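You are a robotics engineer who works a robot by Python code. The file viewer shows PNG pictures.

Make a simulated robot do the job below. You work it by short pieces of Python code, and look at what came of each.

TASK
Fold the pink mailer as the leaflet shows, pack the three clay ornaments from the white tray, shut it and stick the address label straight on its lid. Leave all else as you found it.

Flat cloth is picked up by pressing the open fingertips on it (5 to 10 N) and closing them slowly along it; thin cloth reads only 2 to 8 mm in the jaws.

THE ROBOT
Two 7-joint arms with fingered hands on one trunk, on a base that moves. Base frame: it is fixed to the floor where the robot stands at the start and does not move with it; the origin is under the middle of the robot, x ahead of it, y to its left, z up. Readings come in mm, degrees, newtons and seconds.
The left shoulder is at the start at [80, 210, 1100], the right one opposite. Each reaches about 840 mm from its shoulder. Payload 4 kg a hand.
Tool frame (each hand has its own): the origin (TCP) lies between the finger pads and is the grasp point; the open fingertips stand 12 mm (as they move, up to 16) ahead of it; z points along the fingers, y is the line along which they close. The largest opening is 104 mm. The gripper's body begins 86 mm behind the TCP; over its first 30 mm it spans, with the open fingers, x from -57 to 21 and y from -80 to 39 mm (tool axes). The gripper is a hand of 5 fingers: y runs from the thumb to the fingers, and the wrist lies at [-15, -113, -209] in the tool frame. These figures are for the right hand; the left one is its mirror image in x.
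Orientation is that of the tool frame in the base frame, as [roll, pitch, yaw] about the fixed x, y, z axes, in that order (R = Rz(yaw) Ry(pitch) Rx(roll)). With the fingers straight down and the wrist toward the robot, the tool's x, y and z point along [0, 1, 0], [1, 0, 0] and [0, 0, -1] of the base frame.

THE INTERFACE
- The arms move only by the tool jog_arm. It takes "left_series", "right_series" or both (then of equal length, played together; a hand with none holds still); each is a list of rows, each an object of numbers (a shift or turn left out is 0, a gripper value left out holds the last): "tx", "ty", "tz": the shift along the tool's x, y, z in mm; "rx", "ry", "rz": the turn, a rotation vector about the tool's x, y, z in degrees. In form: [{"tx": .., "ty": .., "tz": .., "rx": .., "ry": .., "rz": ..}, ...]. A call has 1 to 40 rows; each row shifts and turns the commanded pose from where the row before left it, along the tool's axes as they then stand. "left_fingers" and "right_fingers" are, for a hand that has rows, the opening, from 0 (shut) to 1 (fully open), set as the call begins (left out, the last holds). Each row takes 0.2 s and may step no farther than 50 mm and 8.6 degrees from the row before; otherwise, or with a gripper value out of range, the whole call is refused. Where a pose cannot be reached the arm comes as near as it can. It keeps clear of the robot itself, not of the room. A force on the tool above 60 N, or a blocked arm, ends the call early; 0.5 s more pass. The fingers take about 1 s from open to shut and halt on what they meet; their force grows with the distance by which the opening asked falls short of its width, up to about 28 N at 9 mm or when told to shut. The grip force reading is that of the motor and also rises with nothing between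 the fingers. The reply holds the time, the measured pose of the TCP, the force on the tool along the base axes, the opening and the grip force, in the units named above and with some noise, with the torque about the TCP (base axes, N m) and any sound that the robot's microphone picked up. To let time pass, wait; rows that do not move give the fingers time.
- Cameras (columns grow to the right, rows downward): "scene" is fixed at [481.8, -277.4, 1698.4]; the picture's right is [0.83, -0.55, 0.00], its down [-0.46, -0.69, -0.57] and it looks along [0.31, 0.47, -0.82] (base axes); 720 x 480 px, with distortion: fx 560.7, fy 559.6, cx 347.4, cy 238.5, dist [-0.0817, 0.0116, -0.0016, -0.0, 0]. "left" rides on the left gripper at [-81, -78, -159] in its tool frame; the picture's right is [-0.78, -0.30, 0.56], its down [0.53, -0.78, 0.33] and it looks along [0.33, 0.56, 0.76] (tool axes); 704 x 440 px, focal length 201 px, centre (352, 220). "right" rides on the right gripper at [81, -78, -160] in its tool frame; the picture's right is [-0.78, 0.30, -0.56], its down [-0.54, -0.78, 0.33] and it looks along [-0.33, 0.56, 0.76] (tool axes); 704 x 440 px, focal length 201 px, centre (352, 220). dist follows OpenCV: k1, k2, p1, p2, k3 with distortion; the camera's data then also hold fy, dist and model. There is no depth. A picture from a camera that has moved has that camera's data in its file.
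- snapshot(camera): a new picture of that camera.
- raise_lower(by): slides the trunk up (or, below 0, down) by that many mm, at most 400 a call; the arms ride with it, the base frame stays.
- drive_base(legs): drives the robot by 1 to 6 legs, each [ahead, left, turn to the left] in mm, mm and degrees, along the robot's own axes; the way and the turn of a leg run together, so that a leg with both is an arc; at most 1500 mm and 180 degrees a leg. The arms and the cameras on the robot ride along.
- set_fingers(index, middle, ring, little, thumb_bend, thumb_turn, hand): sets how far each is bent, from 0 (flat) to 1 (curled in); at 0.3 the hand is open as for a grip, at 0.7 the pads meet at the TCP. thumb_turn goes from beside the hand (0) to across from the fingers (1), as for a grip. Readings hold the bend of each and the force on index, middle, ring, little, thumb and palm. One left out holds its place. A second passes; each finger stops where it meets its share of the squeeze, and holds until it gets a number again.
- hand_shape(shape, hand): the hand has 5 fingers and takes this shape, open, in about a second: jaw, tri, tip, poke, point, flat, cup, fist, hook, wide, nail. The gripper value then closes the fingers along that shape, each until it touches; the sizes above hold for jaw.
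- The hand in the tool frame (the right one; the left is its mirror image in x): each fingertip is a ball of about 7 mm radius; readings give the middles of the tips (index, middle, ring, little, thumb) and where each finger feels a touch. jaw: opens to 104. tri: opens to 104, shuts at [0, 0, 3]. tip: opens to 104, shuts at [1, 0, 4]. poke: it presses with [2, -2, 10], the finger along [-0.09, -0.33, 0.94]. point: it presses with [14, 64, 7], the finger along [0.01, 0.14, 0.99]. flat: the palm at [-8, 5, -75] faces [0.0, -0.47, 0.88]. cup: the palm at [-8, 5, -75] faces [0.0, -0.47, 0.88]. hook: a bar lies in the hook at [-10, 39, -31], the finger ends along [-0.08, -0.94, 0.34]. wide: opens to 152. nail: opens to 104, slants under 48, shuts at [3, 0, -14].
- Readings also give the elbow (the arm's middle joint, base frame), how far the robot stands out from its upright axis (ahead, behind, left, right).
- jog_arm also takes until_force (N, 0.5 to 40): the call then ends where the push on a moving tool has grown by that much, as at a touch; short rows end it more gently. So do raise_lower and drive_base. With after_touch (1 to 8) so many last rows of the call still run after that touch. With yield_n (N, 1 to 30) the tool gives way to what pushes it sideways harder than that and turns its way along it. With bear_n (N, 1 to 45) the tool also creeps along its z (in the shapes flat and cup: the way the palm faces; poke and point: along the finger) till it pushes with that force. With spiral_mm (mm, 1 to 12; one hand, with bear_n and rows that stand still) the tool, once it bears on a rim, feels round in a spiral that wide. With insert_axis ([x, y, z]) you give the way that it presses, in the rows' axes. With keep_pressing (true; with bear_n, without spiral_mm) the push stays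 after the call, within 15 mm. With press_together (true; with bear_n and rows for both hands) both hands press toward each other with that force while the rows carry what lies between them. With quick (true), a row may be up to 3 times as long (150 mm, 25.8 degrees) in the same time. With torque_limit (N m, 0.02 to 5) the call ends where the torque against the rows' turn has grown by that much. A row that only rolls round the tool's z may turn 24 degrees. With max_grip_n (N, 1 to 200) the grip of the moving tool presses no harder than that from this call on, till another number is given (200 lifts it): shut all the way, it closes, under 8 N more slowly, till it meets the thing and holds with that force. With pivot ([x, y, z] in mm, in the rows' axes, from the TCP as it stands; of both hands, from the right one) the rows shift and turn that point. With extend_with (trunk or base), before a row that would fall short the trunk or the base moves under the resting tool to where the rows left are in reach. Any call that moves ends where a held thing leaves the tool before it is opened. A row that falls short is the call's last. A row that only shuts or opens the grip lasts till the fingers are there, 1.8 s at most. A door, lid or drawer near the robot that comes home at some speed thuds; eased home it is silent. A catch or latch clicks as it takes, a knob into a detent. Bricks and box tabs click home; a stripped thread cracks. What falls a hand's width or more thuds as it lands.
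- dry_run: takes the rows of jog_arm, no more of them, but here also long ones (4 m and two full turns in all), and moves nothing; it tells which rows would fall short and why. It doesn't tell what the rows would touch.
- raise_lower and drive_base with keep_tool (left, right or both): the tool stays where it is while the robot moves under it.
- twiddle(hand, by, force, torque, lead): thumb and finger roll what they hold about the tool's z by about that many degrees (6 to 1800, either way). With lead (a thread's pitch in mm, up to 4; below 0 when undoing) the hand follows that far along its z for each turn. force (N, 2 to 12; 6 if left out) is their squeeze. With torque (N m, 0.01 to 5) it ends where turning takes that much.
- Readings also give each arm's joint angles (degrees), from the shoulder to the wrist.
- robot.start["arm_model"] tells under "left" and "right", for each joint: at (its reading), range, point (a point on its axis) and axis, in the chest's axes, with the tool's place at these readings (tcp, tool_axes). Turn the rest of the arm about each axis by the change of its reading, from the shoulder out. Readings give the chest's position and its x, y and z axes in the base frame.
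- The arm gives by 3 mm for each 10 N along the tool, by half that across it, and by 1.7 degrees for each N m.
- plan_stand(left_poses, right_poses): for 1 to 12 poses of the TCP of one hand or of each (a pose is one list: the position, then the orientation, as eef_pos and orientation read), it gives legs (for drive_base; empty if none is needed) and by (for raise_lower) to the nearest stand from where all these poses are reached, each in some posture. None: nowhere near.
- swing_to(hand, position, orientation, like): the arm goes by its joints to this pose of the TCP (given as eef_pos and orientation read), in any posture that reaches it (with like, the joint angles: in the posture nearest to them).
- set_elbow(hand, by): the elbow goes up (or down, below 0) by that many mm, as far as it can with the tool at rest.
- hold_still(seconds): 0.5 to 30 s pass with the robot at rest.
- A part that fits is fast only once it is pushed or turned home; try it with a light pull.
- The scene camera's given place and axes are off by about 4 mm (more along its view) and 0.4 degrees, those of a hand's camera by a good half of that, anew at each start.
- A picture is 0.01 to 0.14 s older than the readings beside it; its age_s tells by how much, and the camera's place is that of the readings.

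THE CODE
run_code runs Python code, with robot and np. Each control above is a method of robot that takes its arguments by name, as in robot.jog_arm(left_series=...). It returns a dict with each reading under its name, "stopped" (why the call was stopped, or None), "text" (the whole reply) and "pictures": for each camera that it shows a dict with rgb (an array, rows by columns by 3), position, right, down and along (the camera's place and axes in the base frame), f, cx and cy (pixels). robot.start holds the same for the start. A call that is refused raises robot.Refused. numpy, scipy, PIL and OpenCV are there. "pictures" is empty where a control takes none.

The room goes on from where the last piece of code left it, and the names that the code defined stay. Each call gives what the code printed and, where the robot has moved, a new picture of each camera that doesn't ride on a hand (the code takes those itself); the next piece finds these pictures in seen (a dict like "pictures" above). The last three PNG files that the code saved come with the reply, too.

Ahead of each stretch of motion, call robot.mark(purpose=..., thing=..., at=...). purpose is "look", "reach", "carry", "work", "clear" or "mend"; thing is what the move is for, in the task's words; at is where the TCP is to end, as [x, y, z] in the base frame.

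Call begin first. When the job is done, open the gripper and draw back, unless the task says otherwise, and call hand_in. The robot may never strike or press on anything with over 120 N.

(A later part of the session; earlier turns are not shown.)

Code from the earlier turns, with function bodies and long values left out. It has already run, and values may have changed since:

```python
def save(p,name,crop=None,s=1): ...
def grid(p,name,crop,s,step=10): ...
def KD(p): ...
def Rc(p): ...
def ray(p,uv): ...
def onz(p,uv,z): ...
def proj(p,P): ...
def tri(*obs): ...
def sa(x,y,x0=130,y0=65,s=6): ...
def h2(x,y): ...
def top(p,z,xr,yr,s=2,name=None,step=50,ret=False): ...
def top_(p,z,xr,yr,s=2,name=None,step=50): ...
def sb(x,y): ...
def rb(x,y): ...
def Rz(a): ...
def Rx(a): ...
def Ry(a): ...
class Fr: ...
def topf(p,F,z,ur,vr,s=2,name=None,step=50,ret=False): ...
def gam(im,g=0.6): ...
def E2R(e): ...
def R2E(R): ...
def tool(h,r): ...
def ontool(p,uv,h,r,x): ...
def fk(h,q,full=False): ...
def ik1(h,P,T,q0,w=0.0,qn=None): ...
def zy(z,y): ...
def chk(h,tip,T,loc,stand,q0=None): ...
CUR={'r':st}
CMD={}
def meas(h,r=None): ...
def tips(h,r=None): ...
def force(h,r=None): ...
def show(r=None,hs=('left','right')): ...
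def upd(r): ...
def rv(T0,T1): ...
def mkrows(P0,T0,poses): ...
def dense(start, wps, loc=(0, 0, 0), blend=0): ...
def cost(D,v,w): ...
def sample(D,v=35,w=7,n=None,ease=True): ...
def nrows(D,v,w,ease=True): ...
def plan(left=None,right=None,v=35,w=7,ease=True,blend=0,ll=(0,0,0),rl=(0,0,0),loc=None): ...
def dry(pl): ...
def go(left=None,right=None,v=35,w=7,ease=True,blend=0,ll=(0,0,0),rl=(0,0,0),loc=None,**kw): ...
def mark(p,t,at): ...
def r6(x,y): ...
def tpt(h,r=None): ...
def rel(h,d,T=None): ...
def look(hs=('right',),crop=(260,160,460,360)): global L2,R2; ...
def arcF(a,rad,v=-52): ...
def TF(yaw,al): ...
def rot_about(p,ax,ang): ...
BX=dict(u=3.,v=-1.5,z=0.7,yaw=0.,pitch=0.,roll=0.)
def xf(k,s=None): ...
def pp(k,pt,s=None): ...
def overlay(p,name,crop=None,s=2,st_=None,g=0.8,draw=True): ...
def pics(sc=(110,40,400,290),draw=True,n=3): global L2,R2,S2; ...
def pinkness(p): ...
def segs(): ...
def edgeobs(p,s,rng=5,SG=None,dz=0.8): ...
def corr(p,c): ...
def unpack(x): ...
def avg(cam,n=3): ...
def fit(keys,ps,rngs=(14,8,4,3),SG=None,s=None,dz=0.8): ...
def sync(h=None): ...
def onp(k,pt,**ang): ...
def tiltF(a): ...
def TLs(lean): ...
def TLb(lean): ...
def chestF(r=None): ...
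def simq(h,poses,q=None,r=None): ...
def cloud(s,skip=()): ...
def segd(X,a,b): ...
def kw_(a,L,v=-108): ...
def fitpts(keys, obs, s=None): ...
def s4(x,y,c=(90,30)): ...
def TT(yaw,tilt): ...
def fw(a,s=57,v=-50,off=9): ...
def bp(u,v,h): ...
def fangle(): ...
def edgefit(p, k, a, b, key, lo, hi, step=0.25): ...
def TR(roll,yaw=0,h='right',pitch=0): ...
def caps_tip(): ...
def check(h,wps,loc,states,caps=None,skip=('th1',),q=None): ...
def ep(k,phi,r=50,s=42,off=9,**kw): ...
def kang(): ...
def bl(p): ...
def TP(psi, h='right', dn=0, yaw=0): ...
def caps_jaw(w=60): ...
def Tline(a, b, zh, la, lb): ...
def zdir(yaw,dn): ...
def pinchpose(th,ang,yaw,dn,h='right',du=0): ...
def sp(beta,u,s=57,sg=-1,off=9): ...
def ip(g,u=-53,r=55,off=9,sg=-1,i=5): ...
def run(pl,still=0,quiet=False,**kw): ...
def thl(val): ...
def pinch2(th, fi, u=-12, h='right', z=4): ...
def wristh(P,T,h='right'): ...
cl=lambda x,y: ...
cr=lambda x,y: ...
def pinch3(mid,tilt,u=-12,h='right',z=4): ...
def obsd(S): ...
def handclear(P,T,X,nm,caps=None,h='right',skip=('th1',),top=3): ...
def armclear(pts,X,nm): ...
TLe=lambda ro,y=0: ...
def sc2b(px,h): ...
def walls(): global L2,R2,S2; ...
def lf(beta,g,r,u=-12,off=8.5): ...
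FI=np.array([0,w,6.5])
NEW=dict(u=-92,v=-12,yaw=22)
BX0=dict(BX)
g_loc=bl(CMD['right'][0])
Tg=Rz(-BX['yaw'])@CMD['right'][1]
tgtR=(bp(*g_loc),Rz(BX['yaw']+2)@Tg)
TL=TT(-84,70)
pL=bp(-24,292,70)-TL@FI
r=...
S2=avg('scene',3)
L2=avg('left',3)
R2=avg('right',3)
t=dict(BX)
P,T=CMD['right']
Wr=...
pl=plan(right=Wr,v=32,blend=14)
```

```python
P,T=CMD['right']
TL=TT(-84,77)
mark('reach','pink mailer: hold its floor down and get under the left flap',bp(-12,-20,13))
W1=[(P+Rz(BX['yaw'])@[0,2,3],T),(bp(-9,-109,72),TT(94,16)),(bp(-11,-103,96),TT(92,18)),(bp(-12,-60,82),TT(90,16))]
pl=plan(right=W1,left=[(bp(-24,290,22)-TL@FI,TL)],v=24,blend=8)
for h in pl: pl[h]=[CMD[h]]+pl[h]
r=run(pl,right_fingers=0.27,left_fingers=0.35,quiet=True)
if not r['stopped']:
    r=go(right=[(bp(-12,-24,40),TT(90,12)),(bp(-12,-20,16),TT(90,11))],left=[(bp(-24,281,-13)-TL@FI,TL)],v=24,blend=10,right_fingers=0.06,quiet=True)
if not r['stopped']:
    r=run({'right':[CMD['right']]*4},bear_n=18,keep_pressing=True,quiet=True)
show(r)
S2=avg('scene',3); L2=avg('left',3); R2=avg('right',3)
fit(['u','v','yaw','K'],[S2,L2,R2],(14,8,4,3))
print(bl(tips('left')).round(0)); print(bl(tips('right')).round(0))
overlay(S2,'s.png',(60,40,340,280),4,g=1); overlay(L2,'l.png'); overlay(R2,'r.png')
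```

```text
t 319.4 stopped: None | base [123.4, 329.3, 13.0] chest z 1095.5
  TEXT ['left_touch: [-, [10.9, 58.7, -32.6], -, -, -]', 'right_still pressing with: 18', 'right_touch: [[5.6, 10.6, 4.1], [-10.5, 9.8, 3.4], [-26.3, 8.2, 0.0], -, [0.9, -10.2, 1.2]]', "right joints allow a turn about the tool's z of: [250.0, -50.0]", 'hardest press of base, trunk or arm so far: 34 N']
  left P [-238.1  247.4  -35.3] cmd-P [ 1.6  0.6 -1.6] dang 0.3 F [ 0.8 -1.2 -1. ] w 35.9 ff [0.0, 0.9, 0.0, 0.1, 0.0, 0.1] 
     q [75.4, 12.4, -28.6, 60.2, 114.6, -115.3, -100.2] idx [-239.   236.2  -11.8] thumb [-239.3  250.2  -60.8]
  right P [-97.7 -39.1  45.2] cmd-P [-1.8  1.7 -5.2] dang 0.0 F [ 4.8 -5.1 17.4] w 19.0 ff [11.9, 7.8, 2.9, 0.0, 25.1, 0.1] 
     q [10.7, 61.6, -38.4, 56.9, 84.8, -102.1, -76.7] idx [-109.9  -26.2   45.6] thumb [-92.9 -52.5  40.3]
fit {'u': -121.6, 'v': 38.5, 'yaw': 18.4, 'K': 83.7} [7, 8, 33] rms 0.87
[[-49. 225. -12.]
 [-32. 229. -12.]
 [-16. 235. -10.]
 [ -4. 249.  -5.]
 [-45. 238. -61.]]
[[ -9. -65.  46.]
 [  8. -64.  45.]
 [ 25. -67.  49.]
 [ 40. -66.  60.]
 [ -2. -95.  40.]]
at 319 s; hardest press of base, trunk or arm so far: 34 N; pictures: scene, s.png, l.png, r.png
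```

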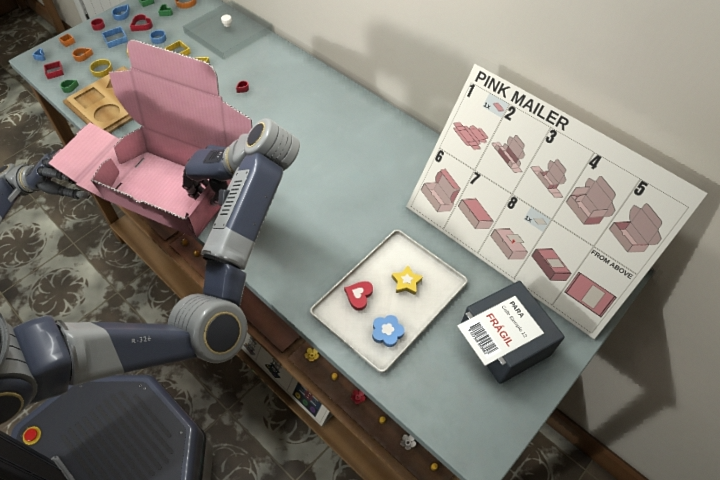

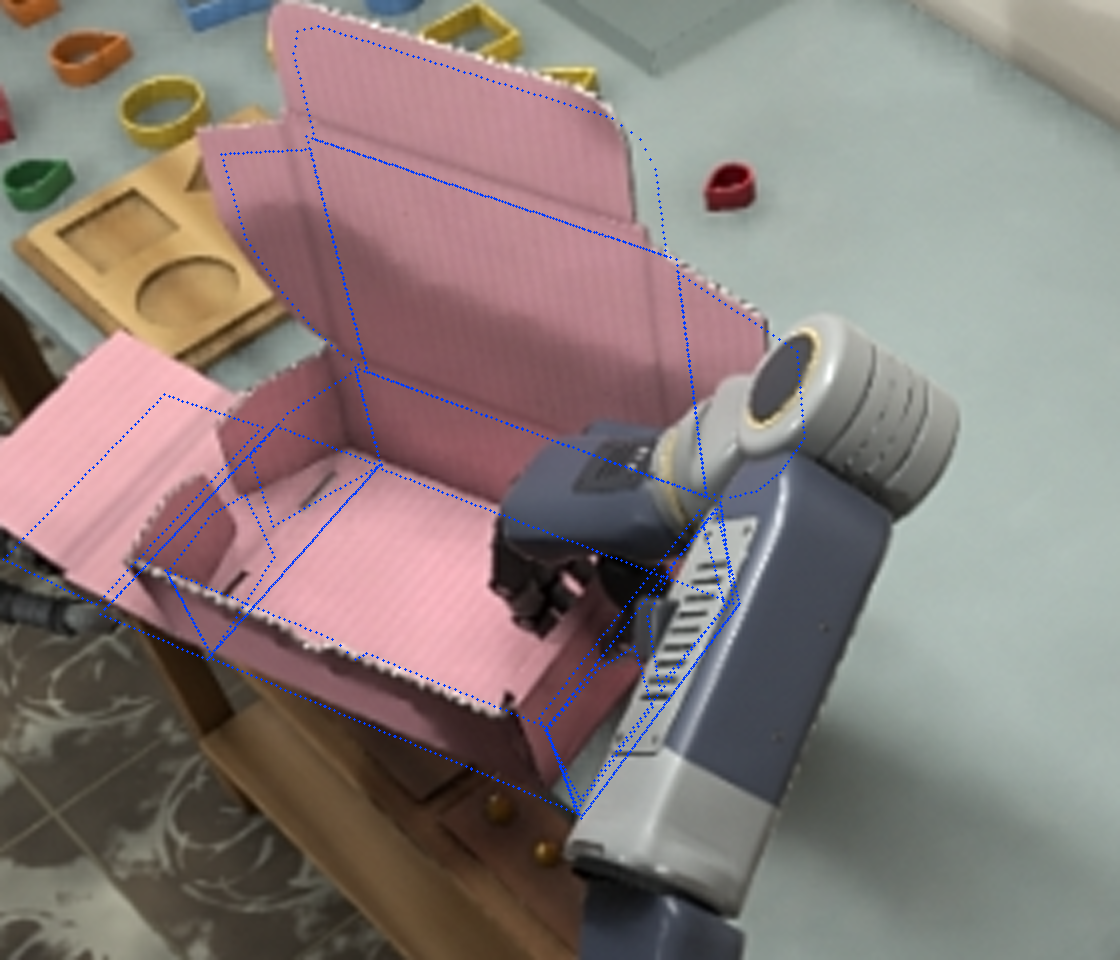

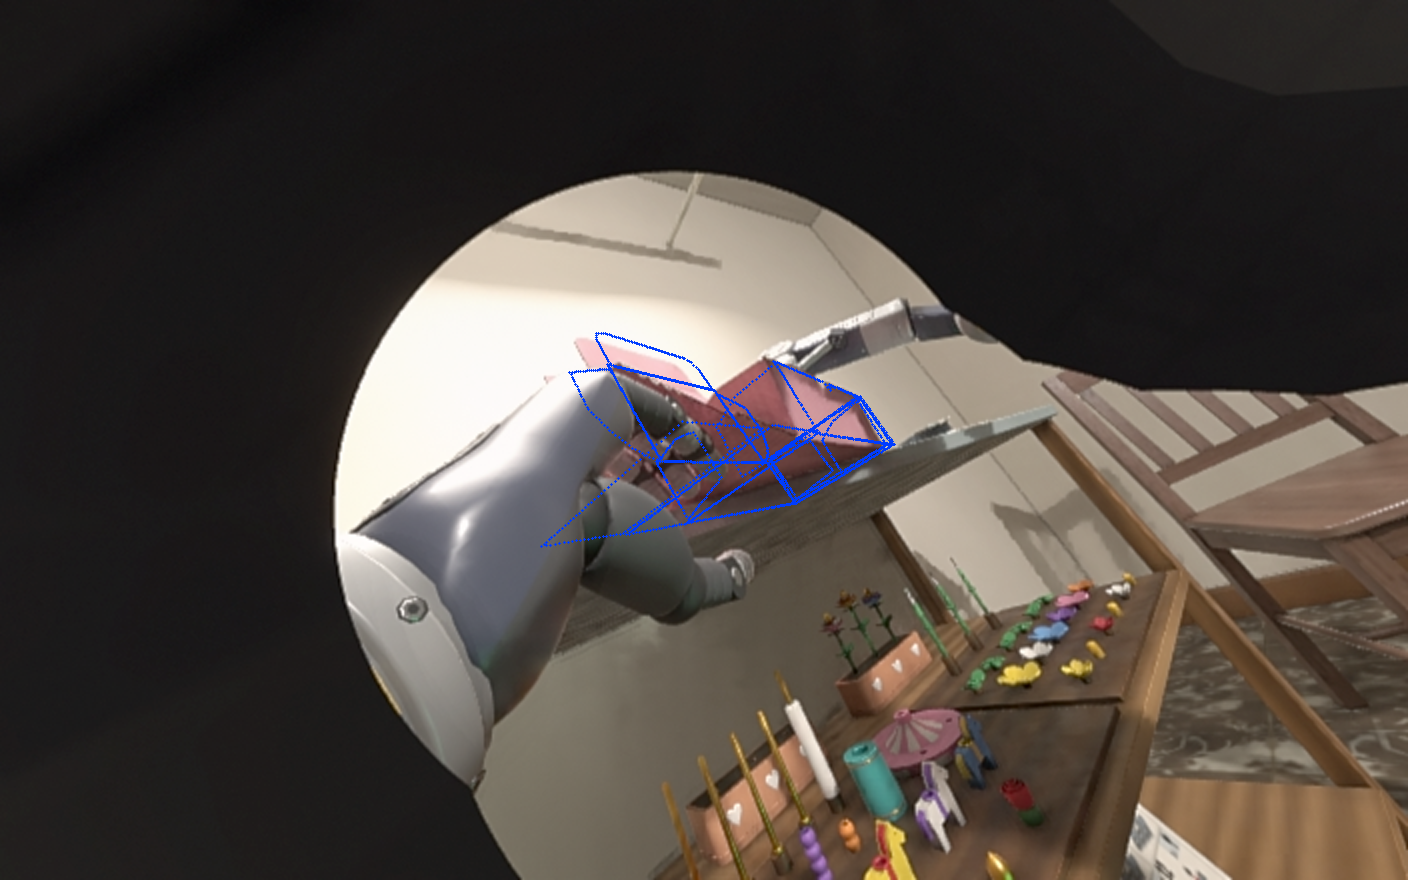

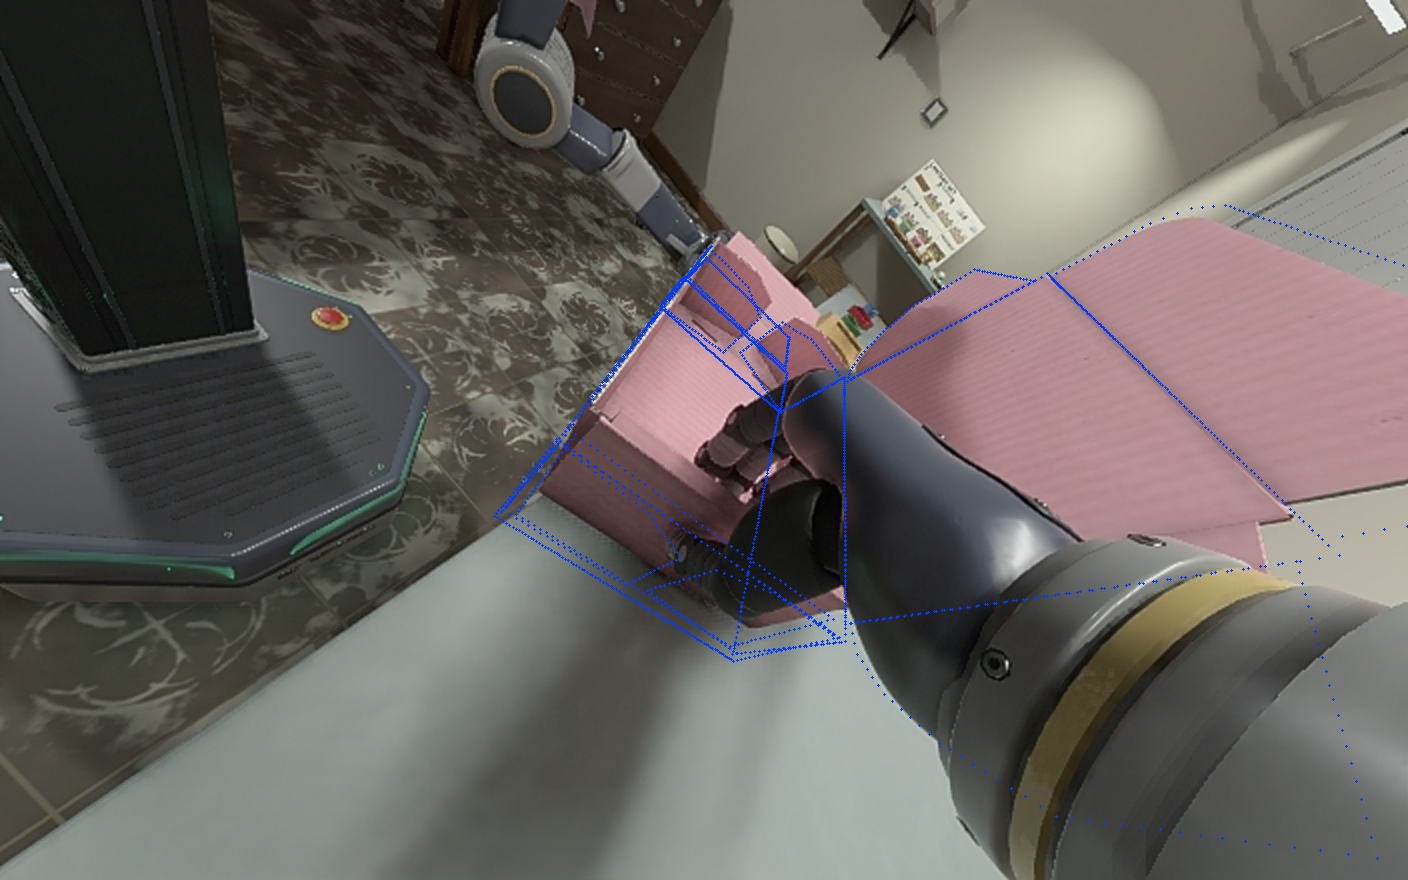

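```python
S2=avg('scene',5); L2=avg('left',5); R2=avg('right',5)
overlay(S2,'s.png',(40,30,280,250),5,g=1,draw=False); overlay(R2,'r.png',(240,100,480,340),5,draw=False); overlay(L2,'l.png',(260,150,480,290),6,draw=False)
print(tips('left').round(0)); print(tips('right').round(0))
```

```text
[[-239.  236.  -12.]
 [-224.  245.  -12.]
 [-211.  256.  -10.]
 [-204.  273.   -5.]
 [-239.  250.  -61.]]
[[-110.  -26.   46.]
 [ -94.  -20.   45.]
 [ -77.  -17.   49.]
 [ -63.  -12.   60.]
 [ -93.  -53.   40.]]
at 319 s; hardest press of base, trunk or arm so far: 34 N; pictures: s.png, r.png, l.png
```

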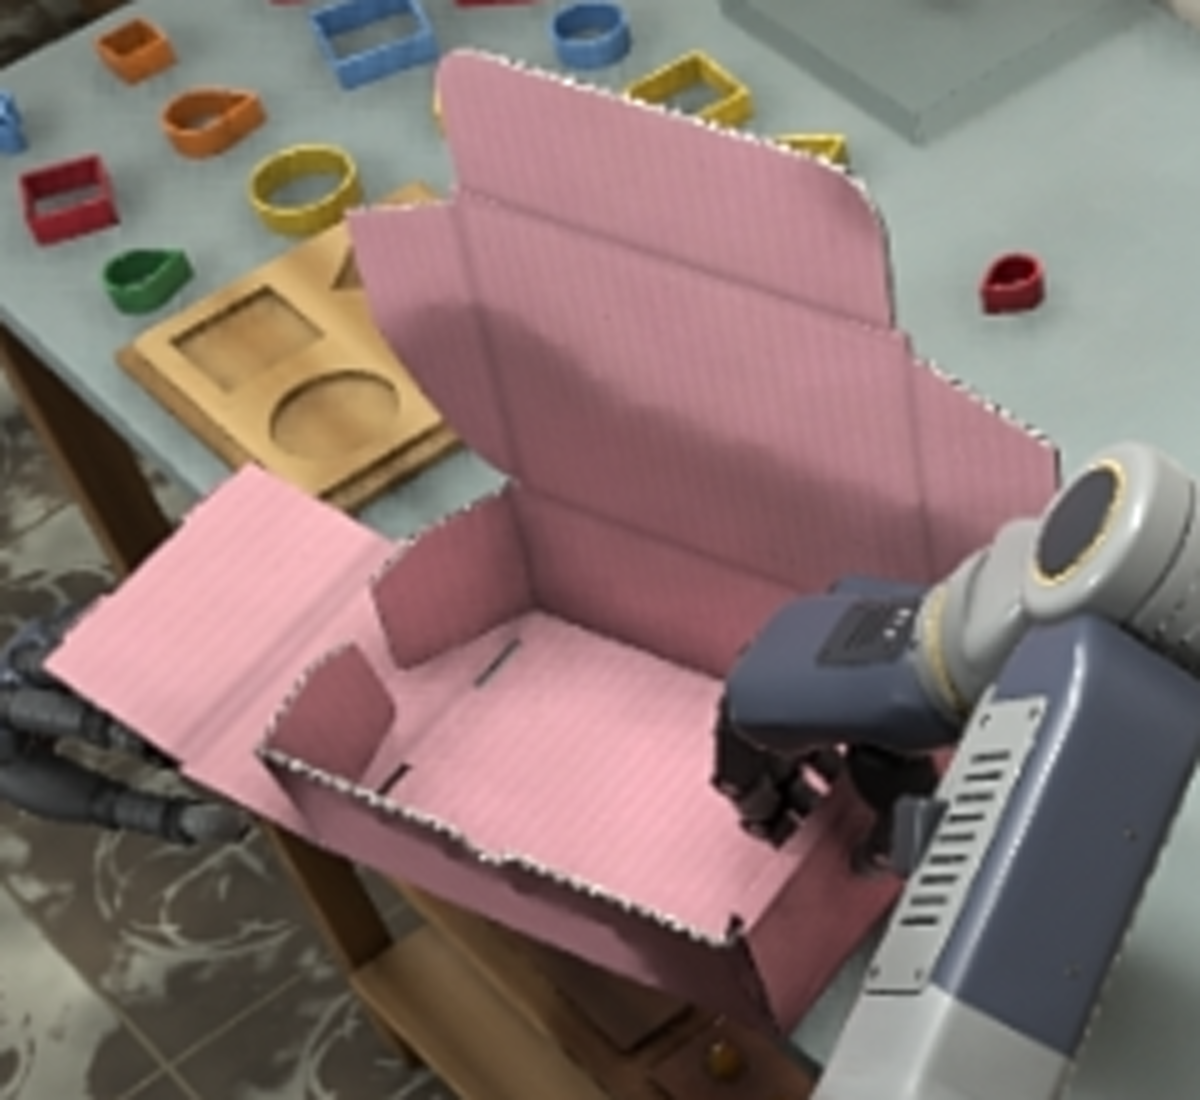

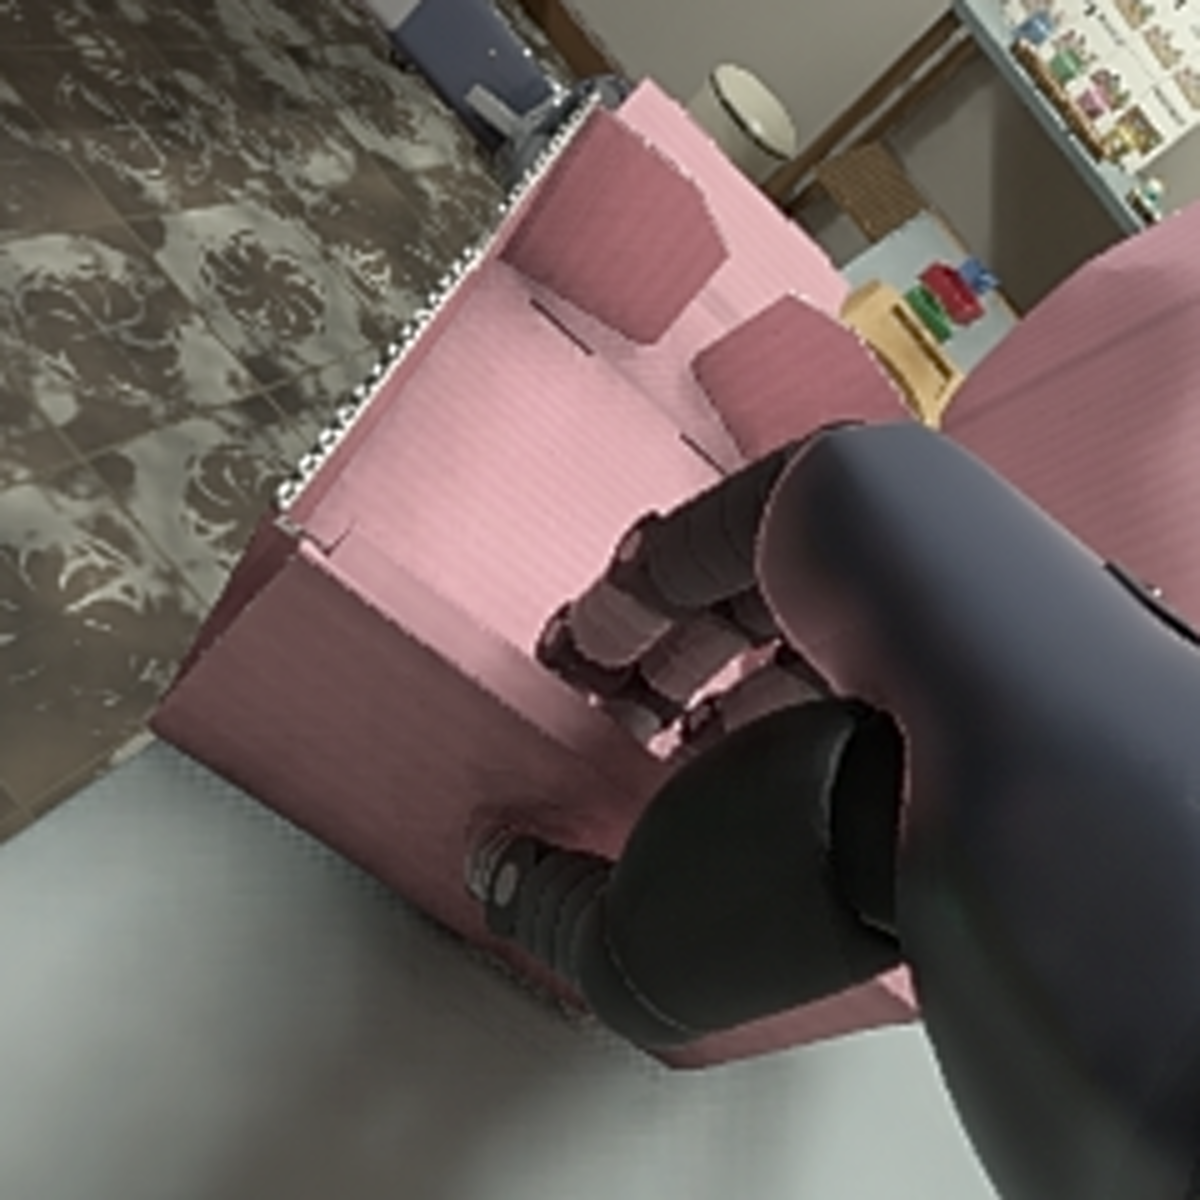

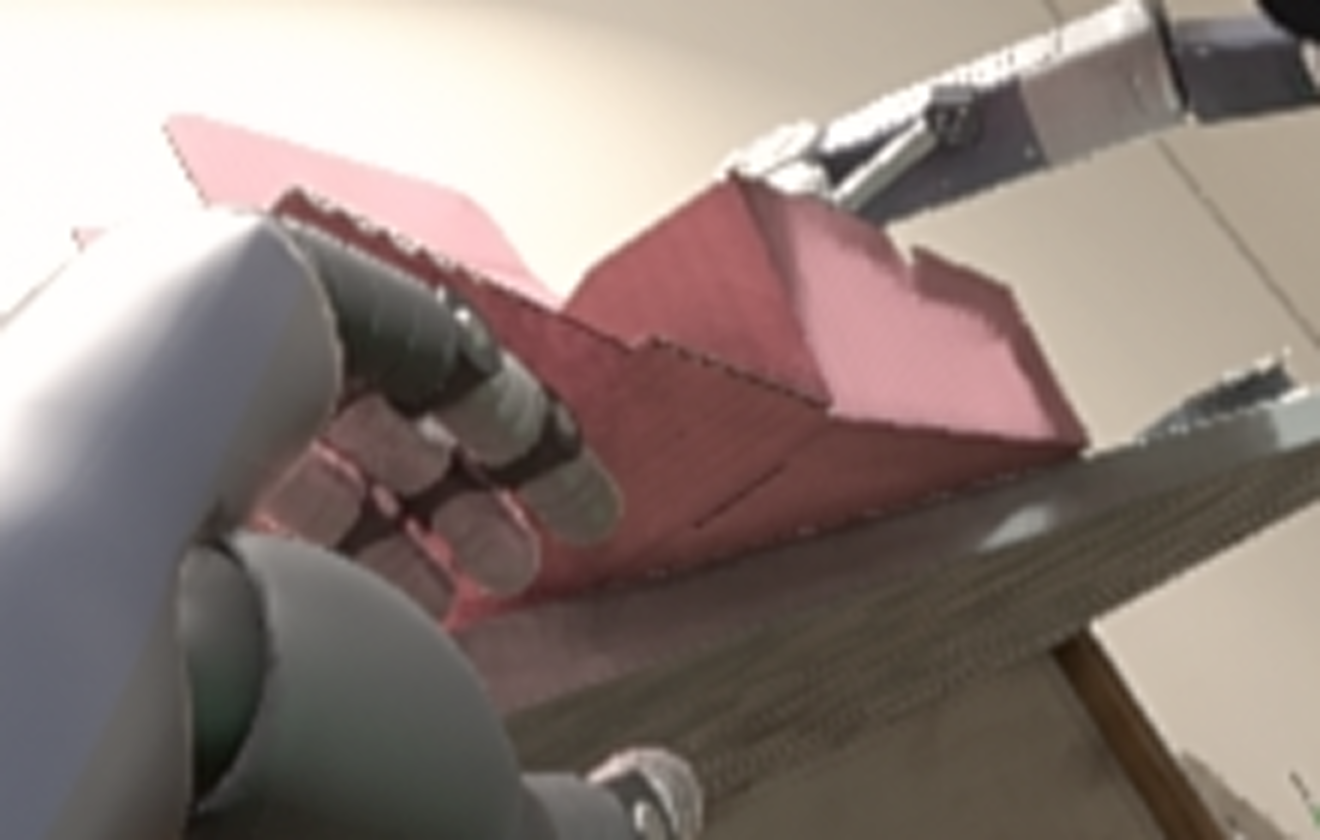

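```python
def uvp(x,y,x0,y0,z): return np.array([x0+(x+.5)/z-.5,y0+(y+.5)/z-.5])
t=dict(BX); t.update(u=-135,v=62,yaw=20,F=80,K=83,roll=3,z=8,oR=92,rR=55,iR=100)
obs=[(S2,uvp(x,y,40,30,5),k,pt) for x,y,k,pt in [(347,212,'wL',(252,162)),(903,332,'lid',(280,-102)),(1055,447,'wR',(252,-162)),(47,665,'iL',(-66,256)),(250,463,'iL',(66,256)),(183,772,'oL',(-73,183)),(537,610,'floor',(71.5,110)),(258,752,'F',(-140.5,110)),(728,943,'F',(-140.5,-110)),(783,1037,'floor',(-72,-113))]]
obs+=[(R2,uvp(x,y,240,100,5),k,pt) for x,y,k,pt in [(150,718,'oR',(-73,-113)),(303,548,'oR',(-73,-183)),(280,515,'F',(-140.5,-110)),(600,100,'F',(-140.5,110)),(647,78,'iL',(-66,256))]]
obs+=[(L2,uvp(x,y,260,150,6),k,pt) for x,y,k,pt in [(1087,445,'floor',(-72,-113)),(830,408,'floor',(-72,113)),(732,172,'F',(-140.5,110)),(645,340,'oL',(-73,183))]]
fitpts(['u','v','z','yaw','pitch','roll','F','K','oR'],obs,s=t)
fit(['u','v','z','yaw','pitch','roll','K'],[S2,R2],(4,3),s=t)
overlay(S2,'s.png',(40,30,280,250),5,g=1,st_=t); overlay(R2,'r.png',(240,100,480,340),5,st_=t)
M=xf('floor',t); Mi=np.linalg.inv(M)
for h in ('left','right'): print(h,(tips(h)@Mi[:3,:3].T+Mi[:3,3]).round(0))
TNOW=dict(t)
```

```text
fitpts {'u': -122.3, 'v': 67.7, 'z': 3.6, 'yaw': 18.8, 'pitch': 1.8, 'roll': 2.6, 'F': 84.7, 'K': 81.9, 'oR': 91.0} res [-1.8 -3.8  2.2  2.2  1.5  2.7  1.6  6.8  0.6  5.2 -0.8 -0.3 -1.6 -4.3 -1.  -3.2  0.8 -0.   0.3 -0.6  1.4  0.1 -1.1 -0.7 -1.3  1.5  1.1 -4.4 -7.4  7.6  0.1  2.  -3.6
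 -2.7 -3.7 -3.9 -1.6  1.2]
fit {'u': -124.9, 'v': 61.3, 'z': 11.9, 'yaw': 18.0, 'pitch': -7.0, 'roll': -0.1, 'K': 88.6} [49, 31] rms 1.28
left [[-51. 202. -30.]
 [-34. 206. -28.]
 [-19. 212. -24.]
 [ -8. 226. -17.]
 [-41. 215. -78.]]
right [[ -17.  -88.   32.]
 [   1.  -87.   33.]
 [  17.  -89.   39.]
 [  30.  -89.   52.]
 [  -8. -118.   27.]]
at 319 s; hardest press of base, trunk or arm so far: 34 N; pictures: s.png, r.png
```

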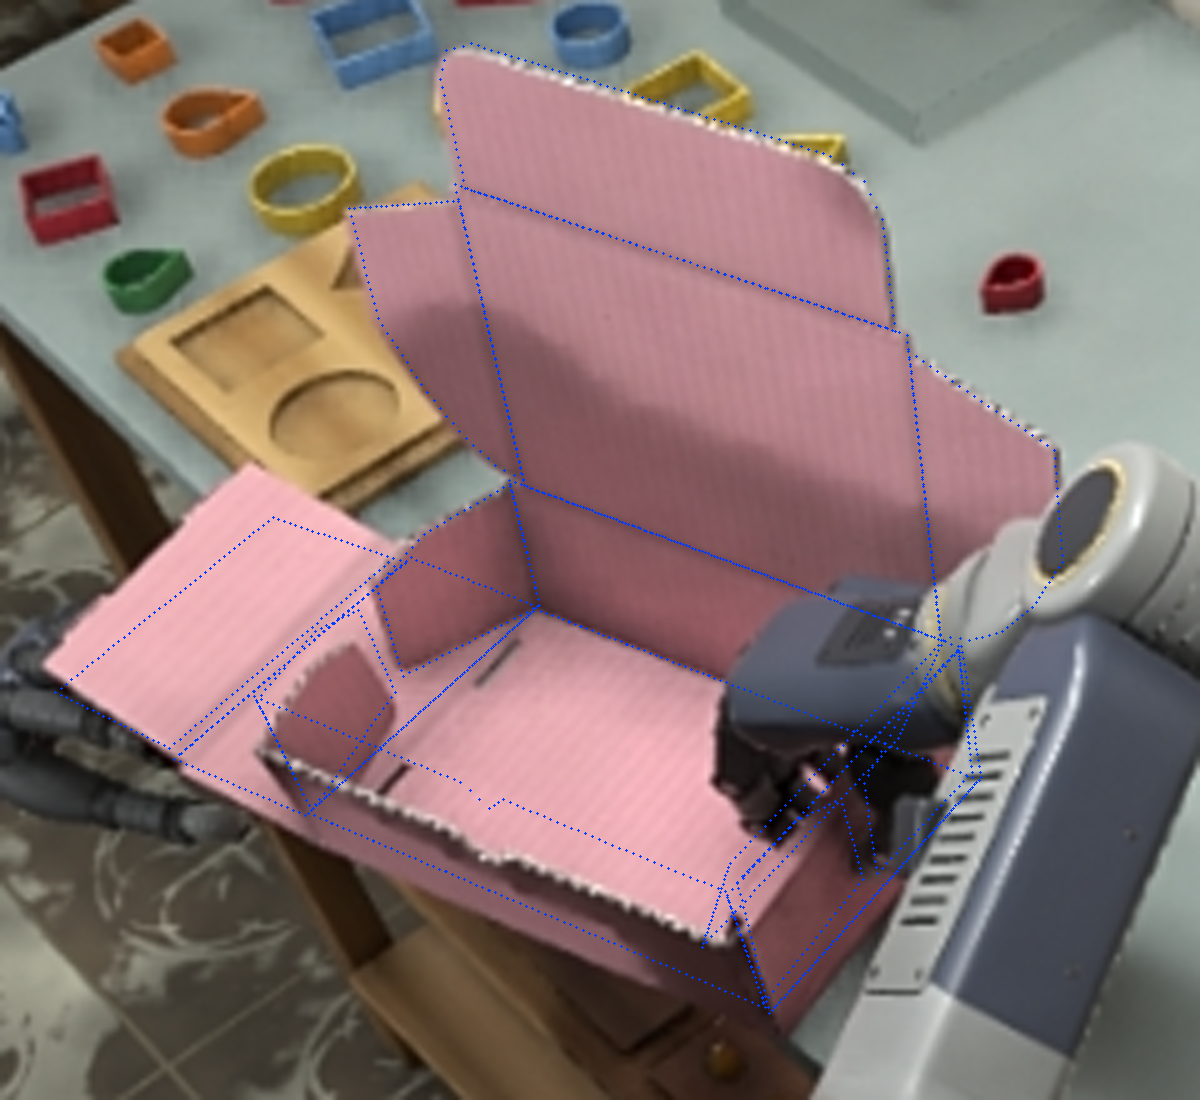

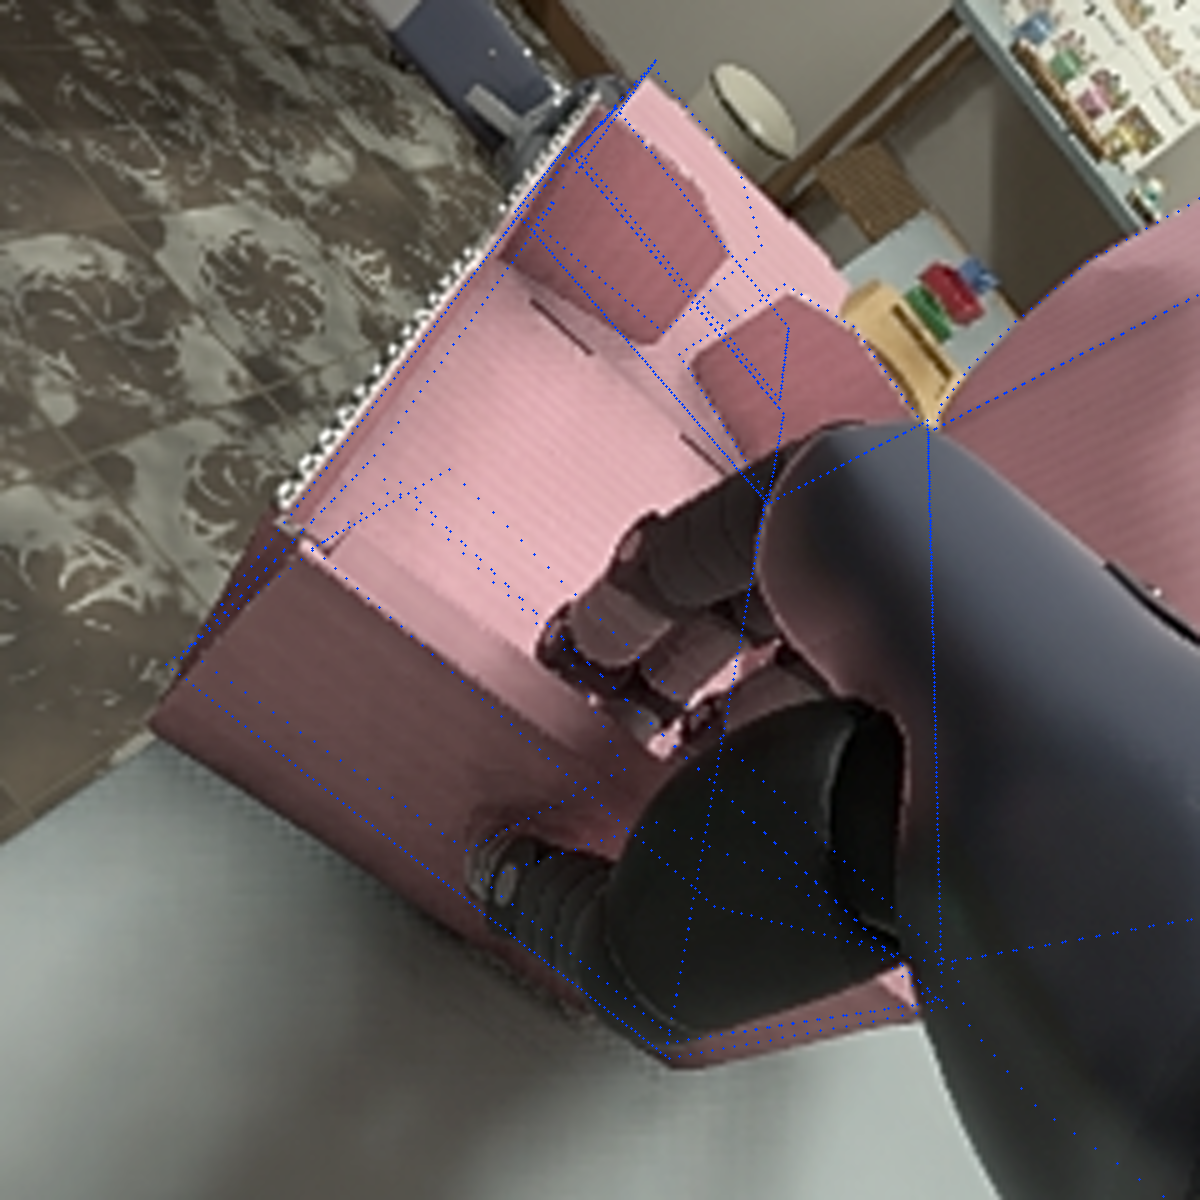

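```python
t=dict(BX); t.update(u=-122,v=67,yaw=19,F=82,K=82,roll=0,z=1,oR=92,rR=55,iR=100,oL=12)
fitpts(['u','v','z','yaw','pitch','roll','F','K','oR','oL'],obs,s=t)
overlay(S2,'s.png',(40,30,280,250),5,g=1,st_=t); overlay(R2,'r.png',(240,100,480,340),5,st_=t)
M=xf('floor',t); Mi=np.linalg.inv(M)
for h in ('left','right'): print(h,(tips(h)@Mi[:3,:3].T+Mi[:3,3]).round(0))
TNOW=dict(t)
r=CUR['r']; print(r['right_ft_torque'],r['left_mean force'],r['left_finger forces'])
```

```text
fitpts {'u': -122.0, 'v': 64.7, 'z': -0.8, 'yaw': 18.7, 'pitch': 0.5, 'roll': -0.1, 'F': 84.0, 'K': 81.8, 'oR': 88.7, 'oL': 14.5} res [-0.1 -0.   0.6  0.3 -0.1  0.  -0.1  1.2  0.2  0.3 -0.2 -1.4  0.9 -0.1  0.4 -0.7  0.2 -0.8  1.  -0.4 -0.2  0.6 -0.3 -0.2 -0.  -0.8 -1.9 -0.4 -2.   1.2  0.2  0.8  0.5
  2.2 -1.6  0.1 -1.4 -3. ]
left [[-56. 200. -10.]
 [-39. 204. -11.]
 [-23. 210.  -8.]
 [-11. 224.  -4.]
 [-52. 213. -59.]]
right [[ -17.  -90.   46.]
 [   0.  -90.   45.]
 [  17.  -92.   50.]
 [  32.  -91.   61.]
 [ -10. -120.   41.]]
[0.14, -0.02, 0.06] [0.01, 0.12, -0.7] [0.0, 0.9, 0.0, 0.1, 0.0, 0.1]
at 319 s; hardest press of base, trunk or arm so far: 34 N; pictures: s.png, r.png
```

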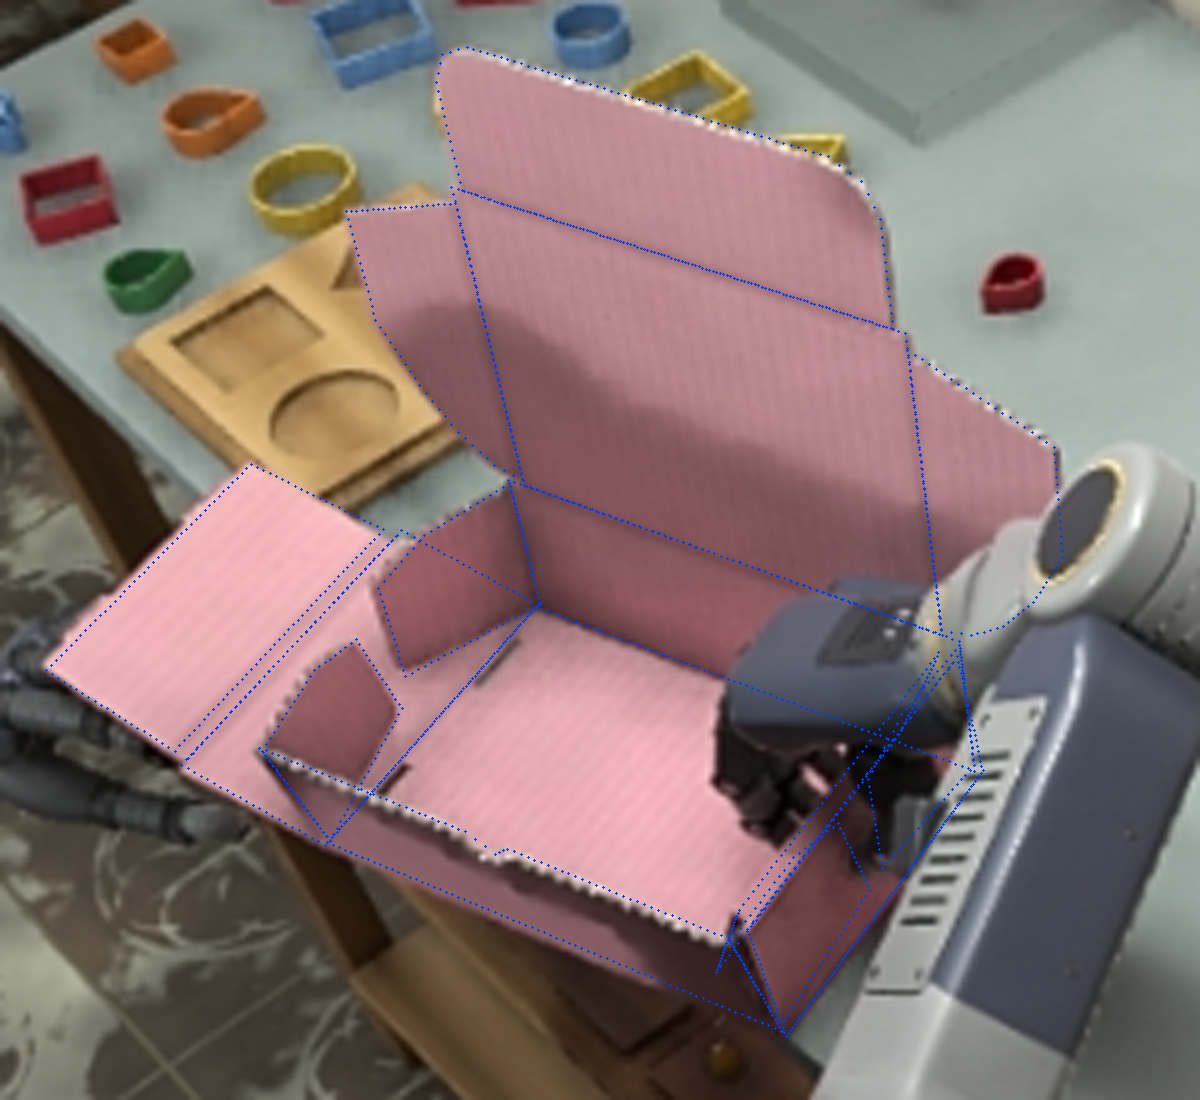

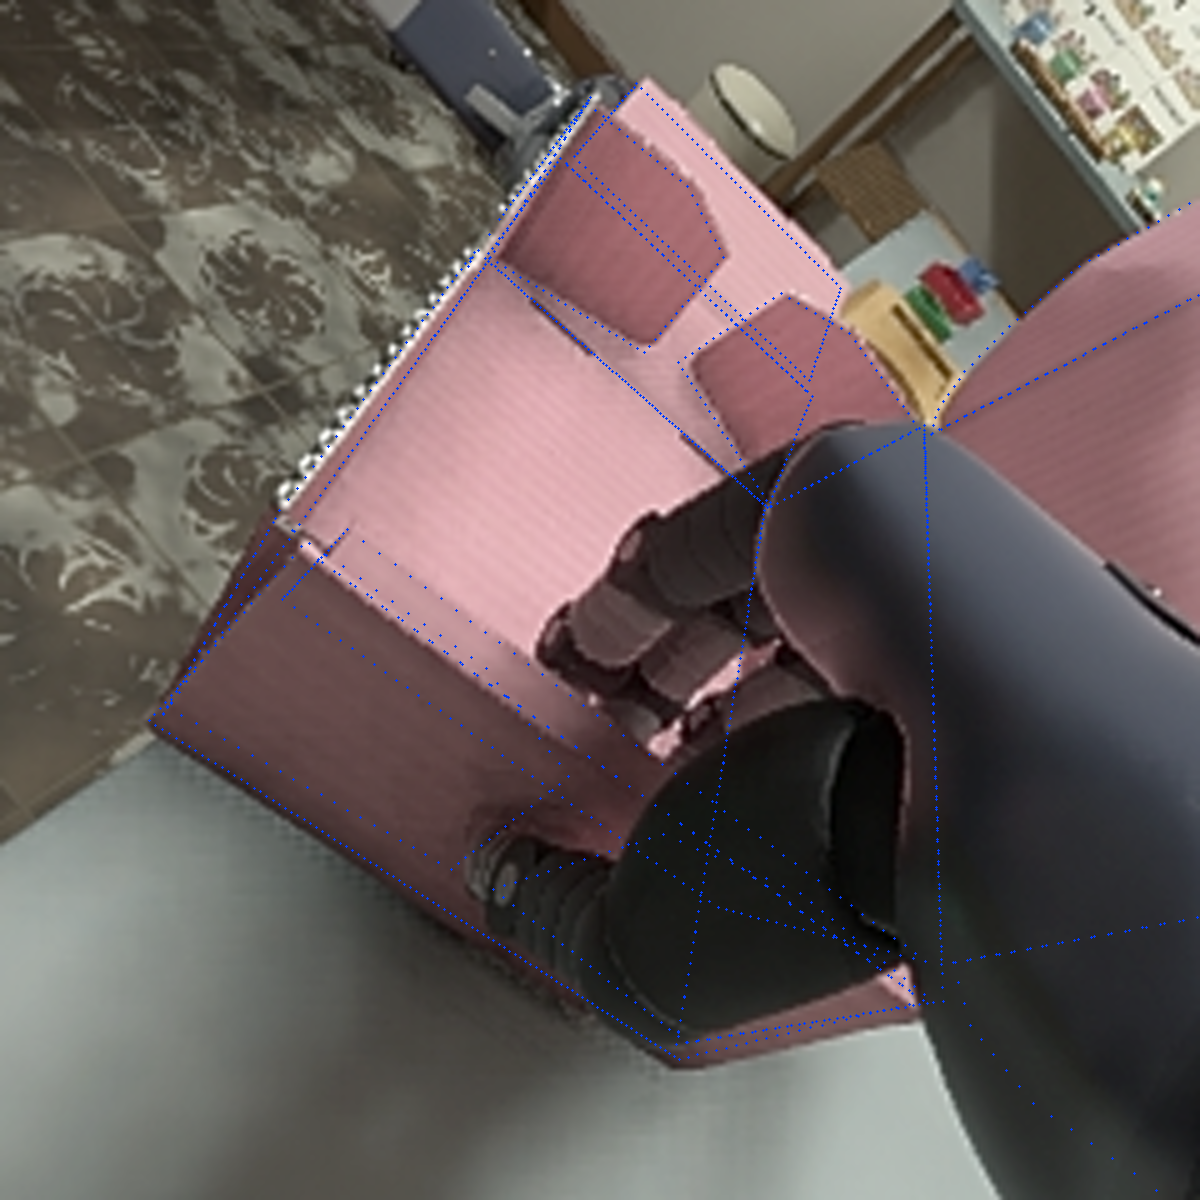

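```python
BX.update(TNOW); BX.update(z=0.9,pitch=0,roll=0)
Pm,Tm=meas('right'); g_loc=bl(Pm); Tg=Rz(-BX['yaw'])@Tm; print(g_loc)
P,T=CMD['right']; PL,TL=CMD['left']
NEW=dict(u=-97,v=-5,yaw=15,oL=0); BX.update(NEW)
tR=(bp(*g_loc)+[0,0,-0.7],Rz(BX['yaw'])@Tg)
outL=PL+Rz(19)@[0,22,-4]
print('left tips then',bl(outL+np.array(CUR['r']['left_fingertips'])@TL.T).round(0))
mark('mend','pink mailer: slide it back after the right hand dragged it along',tR[0])
pl=plan(right=[(Pm+[0,0,-0.7],T),tR],left=[(outL,TL)],v=20,blend=3)
pl['right']=[(Pm+[0,0,-1],T)]+pl['right']; pl['left']=[pl['left'][0]]+pl['left']
dry(pl)
r=run(pl)
S2=avg('scene',3); L2=avg('left',3); R2=avg('right',3)
fit(['u','v','yaw','K','oL'],[S2,R2],(14,8,4,3))
overlay(S2,'s.png',(60,40,340,280),4,g=1); overlay(L2,'l.png'); overlay(R2,'r.png')
```

```text
[ -10.3 -106.1   45.2]
left tips then [[-75. 292. -17.]
 [-58. 297. -18.]
 [-42. 304. -15.]
 [-32. 318. -11.]
 [-71. 305. -66.]]
every row is in reach
left fingertips at the last pose, as now bent (base frame): [[422.0, 685.0, 804.0], [434.0, 697.0, 804.0], [445.0, 710.0, 806.0], [448.0, 728.0, 811.0], [418.0, 698.0, 755.0]]
right fingertips at the last pose, as now bent (base frame): [[652.0, 373.0, 862.0], [667.0, 381.0, 862.0], [682.0, 388.0, 865.0], [696.0, 395.0, 876.0], [672.0, 350.0, 857.0]]
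t 321.1 stopped: None | base [123.4, 329.2, 13.0] chest z 1096.8
  TEXT ['right_touch: [[4.4, 13.9, 3.9], [-10.5, 11.4, 4.4], [-27.3, 8.0, -0.6], -, [1.3, -7.4, 3.2]]', "left joints allow a turn about the tool's z of: [60.0, -290.0]", "right joints allow a turn about the tool's z of: [150.0, -40.0]", 'hardest press of base, trunk or arm so far: 34 N']
  left P [-244.6  269.   -40.7] cmd-P [ 0.9 -0.2 -0.2] dang 0.2 F [ 0.4 -0.2 -1.2] w 34.7 ff [0.0, 0.0, 0.1, 0.0, 0.0, 0.0] 
     q [83.8, 17.1, -40.6, 55.5, 119.2, -115.5, -102.7] idx [-245.4  257.8  -17.2] thumb [-245.8  271.7  -66.2]
  right P [ -79.1 -105.3   45.1] cmd-P [-0.4 -4.9 -0.6] dang 0.8 F [-0.6  4.9 10.4] w 16.9 ff [14.9, 10.1, 2.5, 0.1, 19.5, 0.1] 
     q [17.3, 62.3, -36.7, 53.9, 84.5, -106.1, -81.4] idx [-89.9 -89.4  44.8] thumb [ -76.8 -115.7   40.9]
fit {'u': -92.4, 'v': 3.1, 'yaw': 10.8, 'K': 82.3, 'oL': 1.1} [60, 55] rms 0.56
at 321 s; hardest press of base, trunk or arm so far: 34 N; pictures: scene, s.png, l.png, r.png
```

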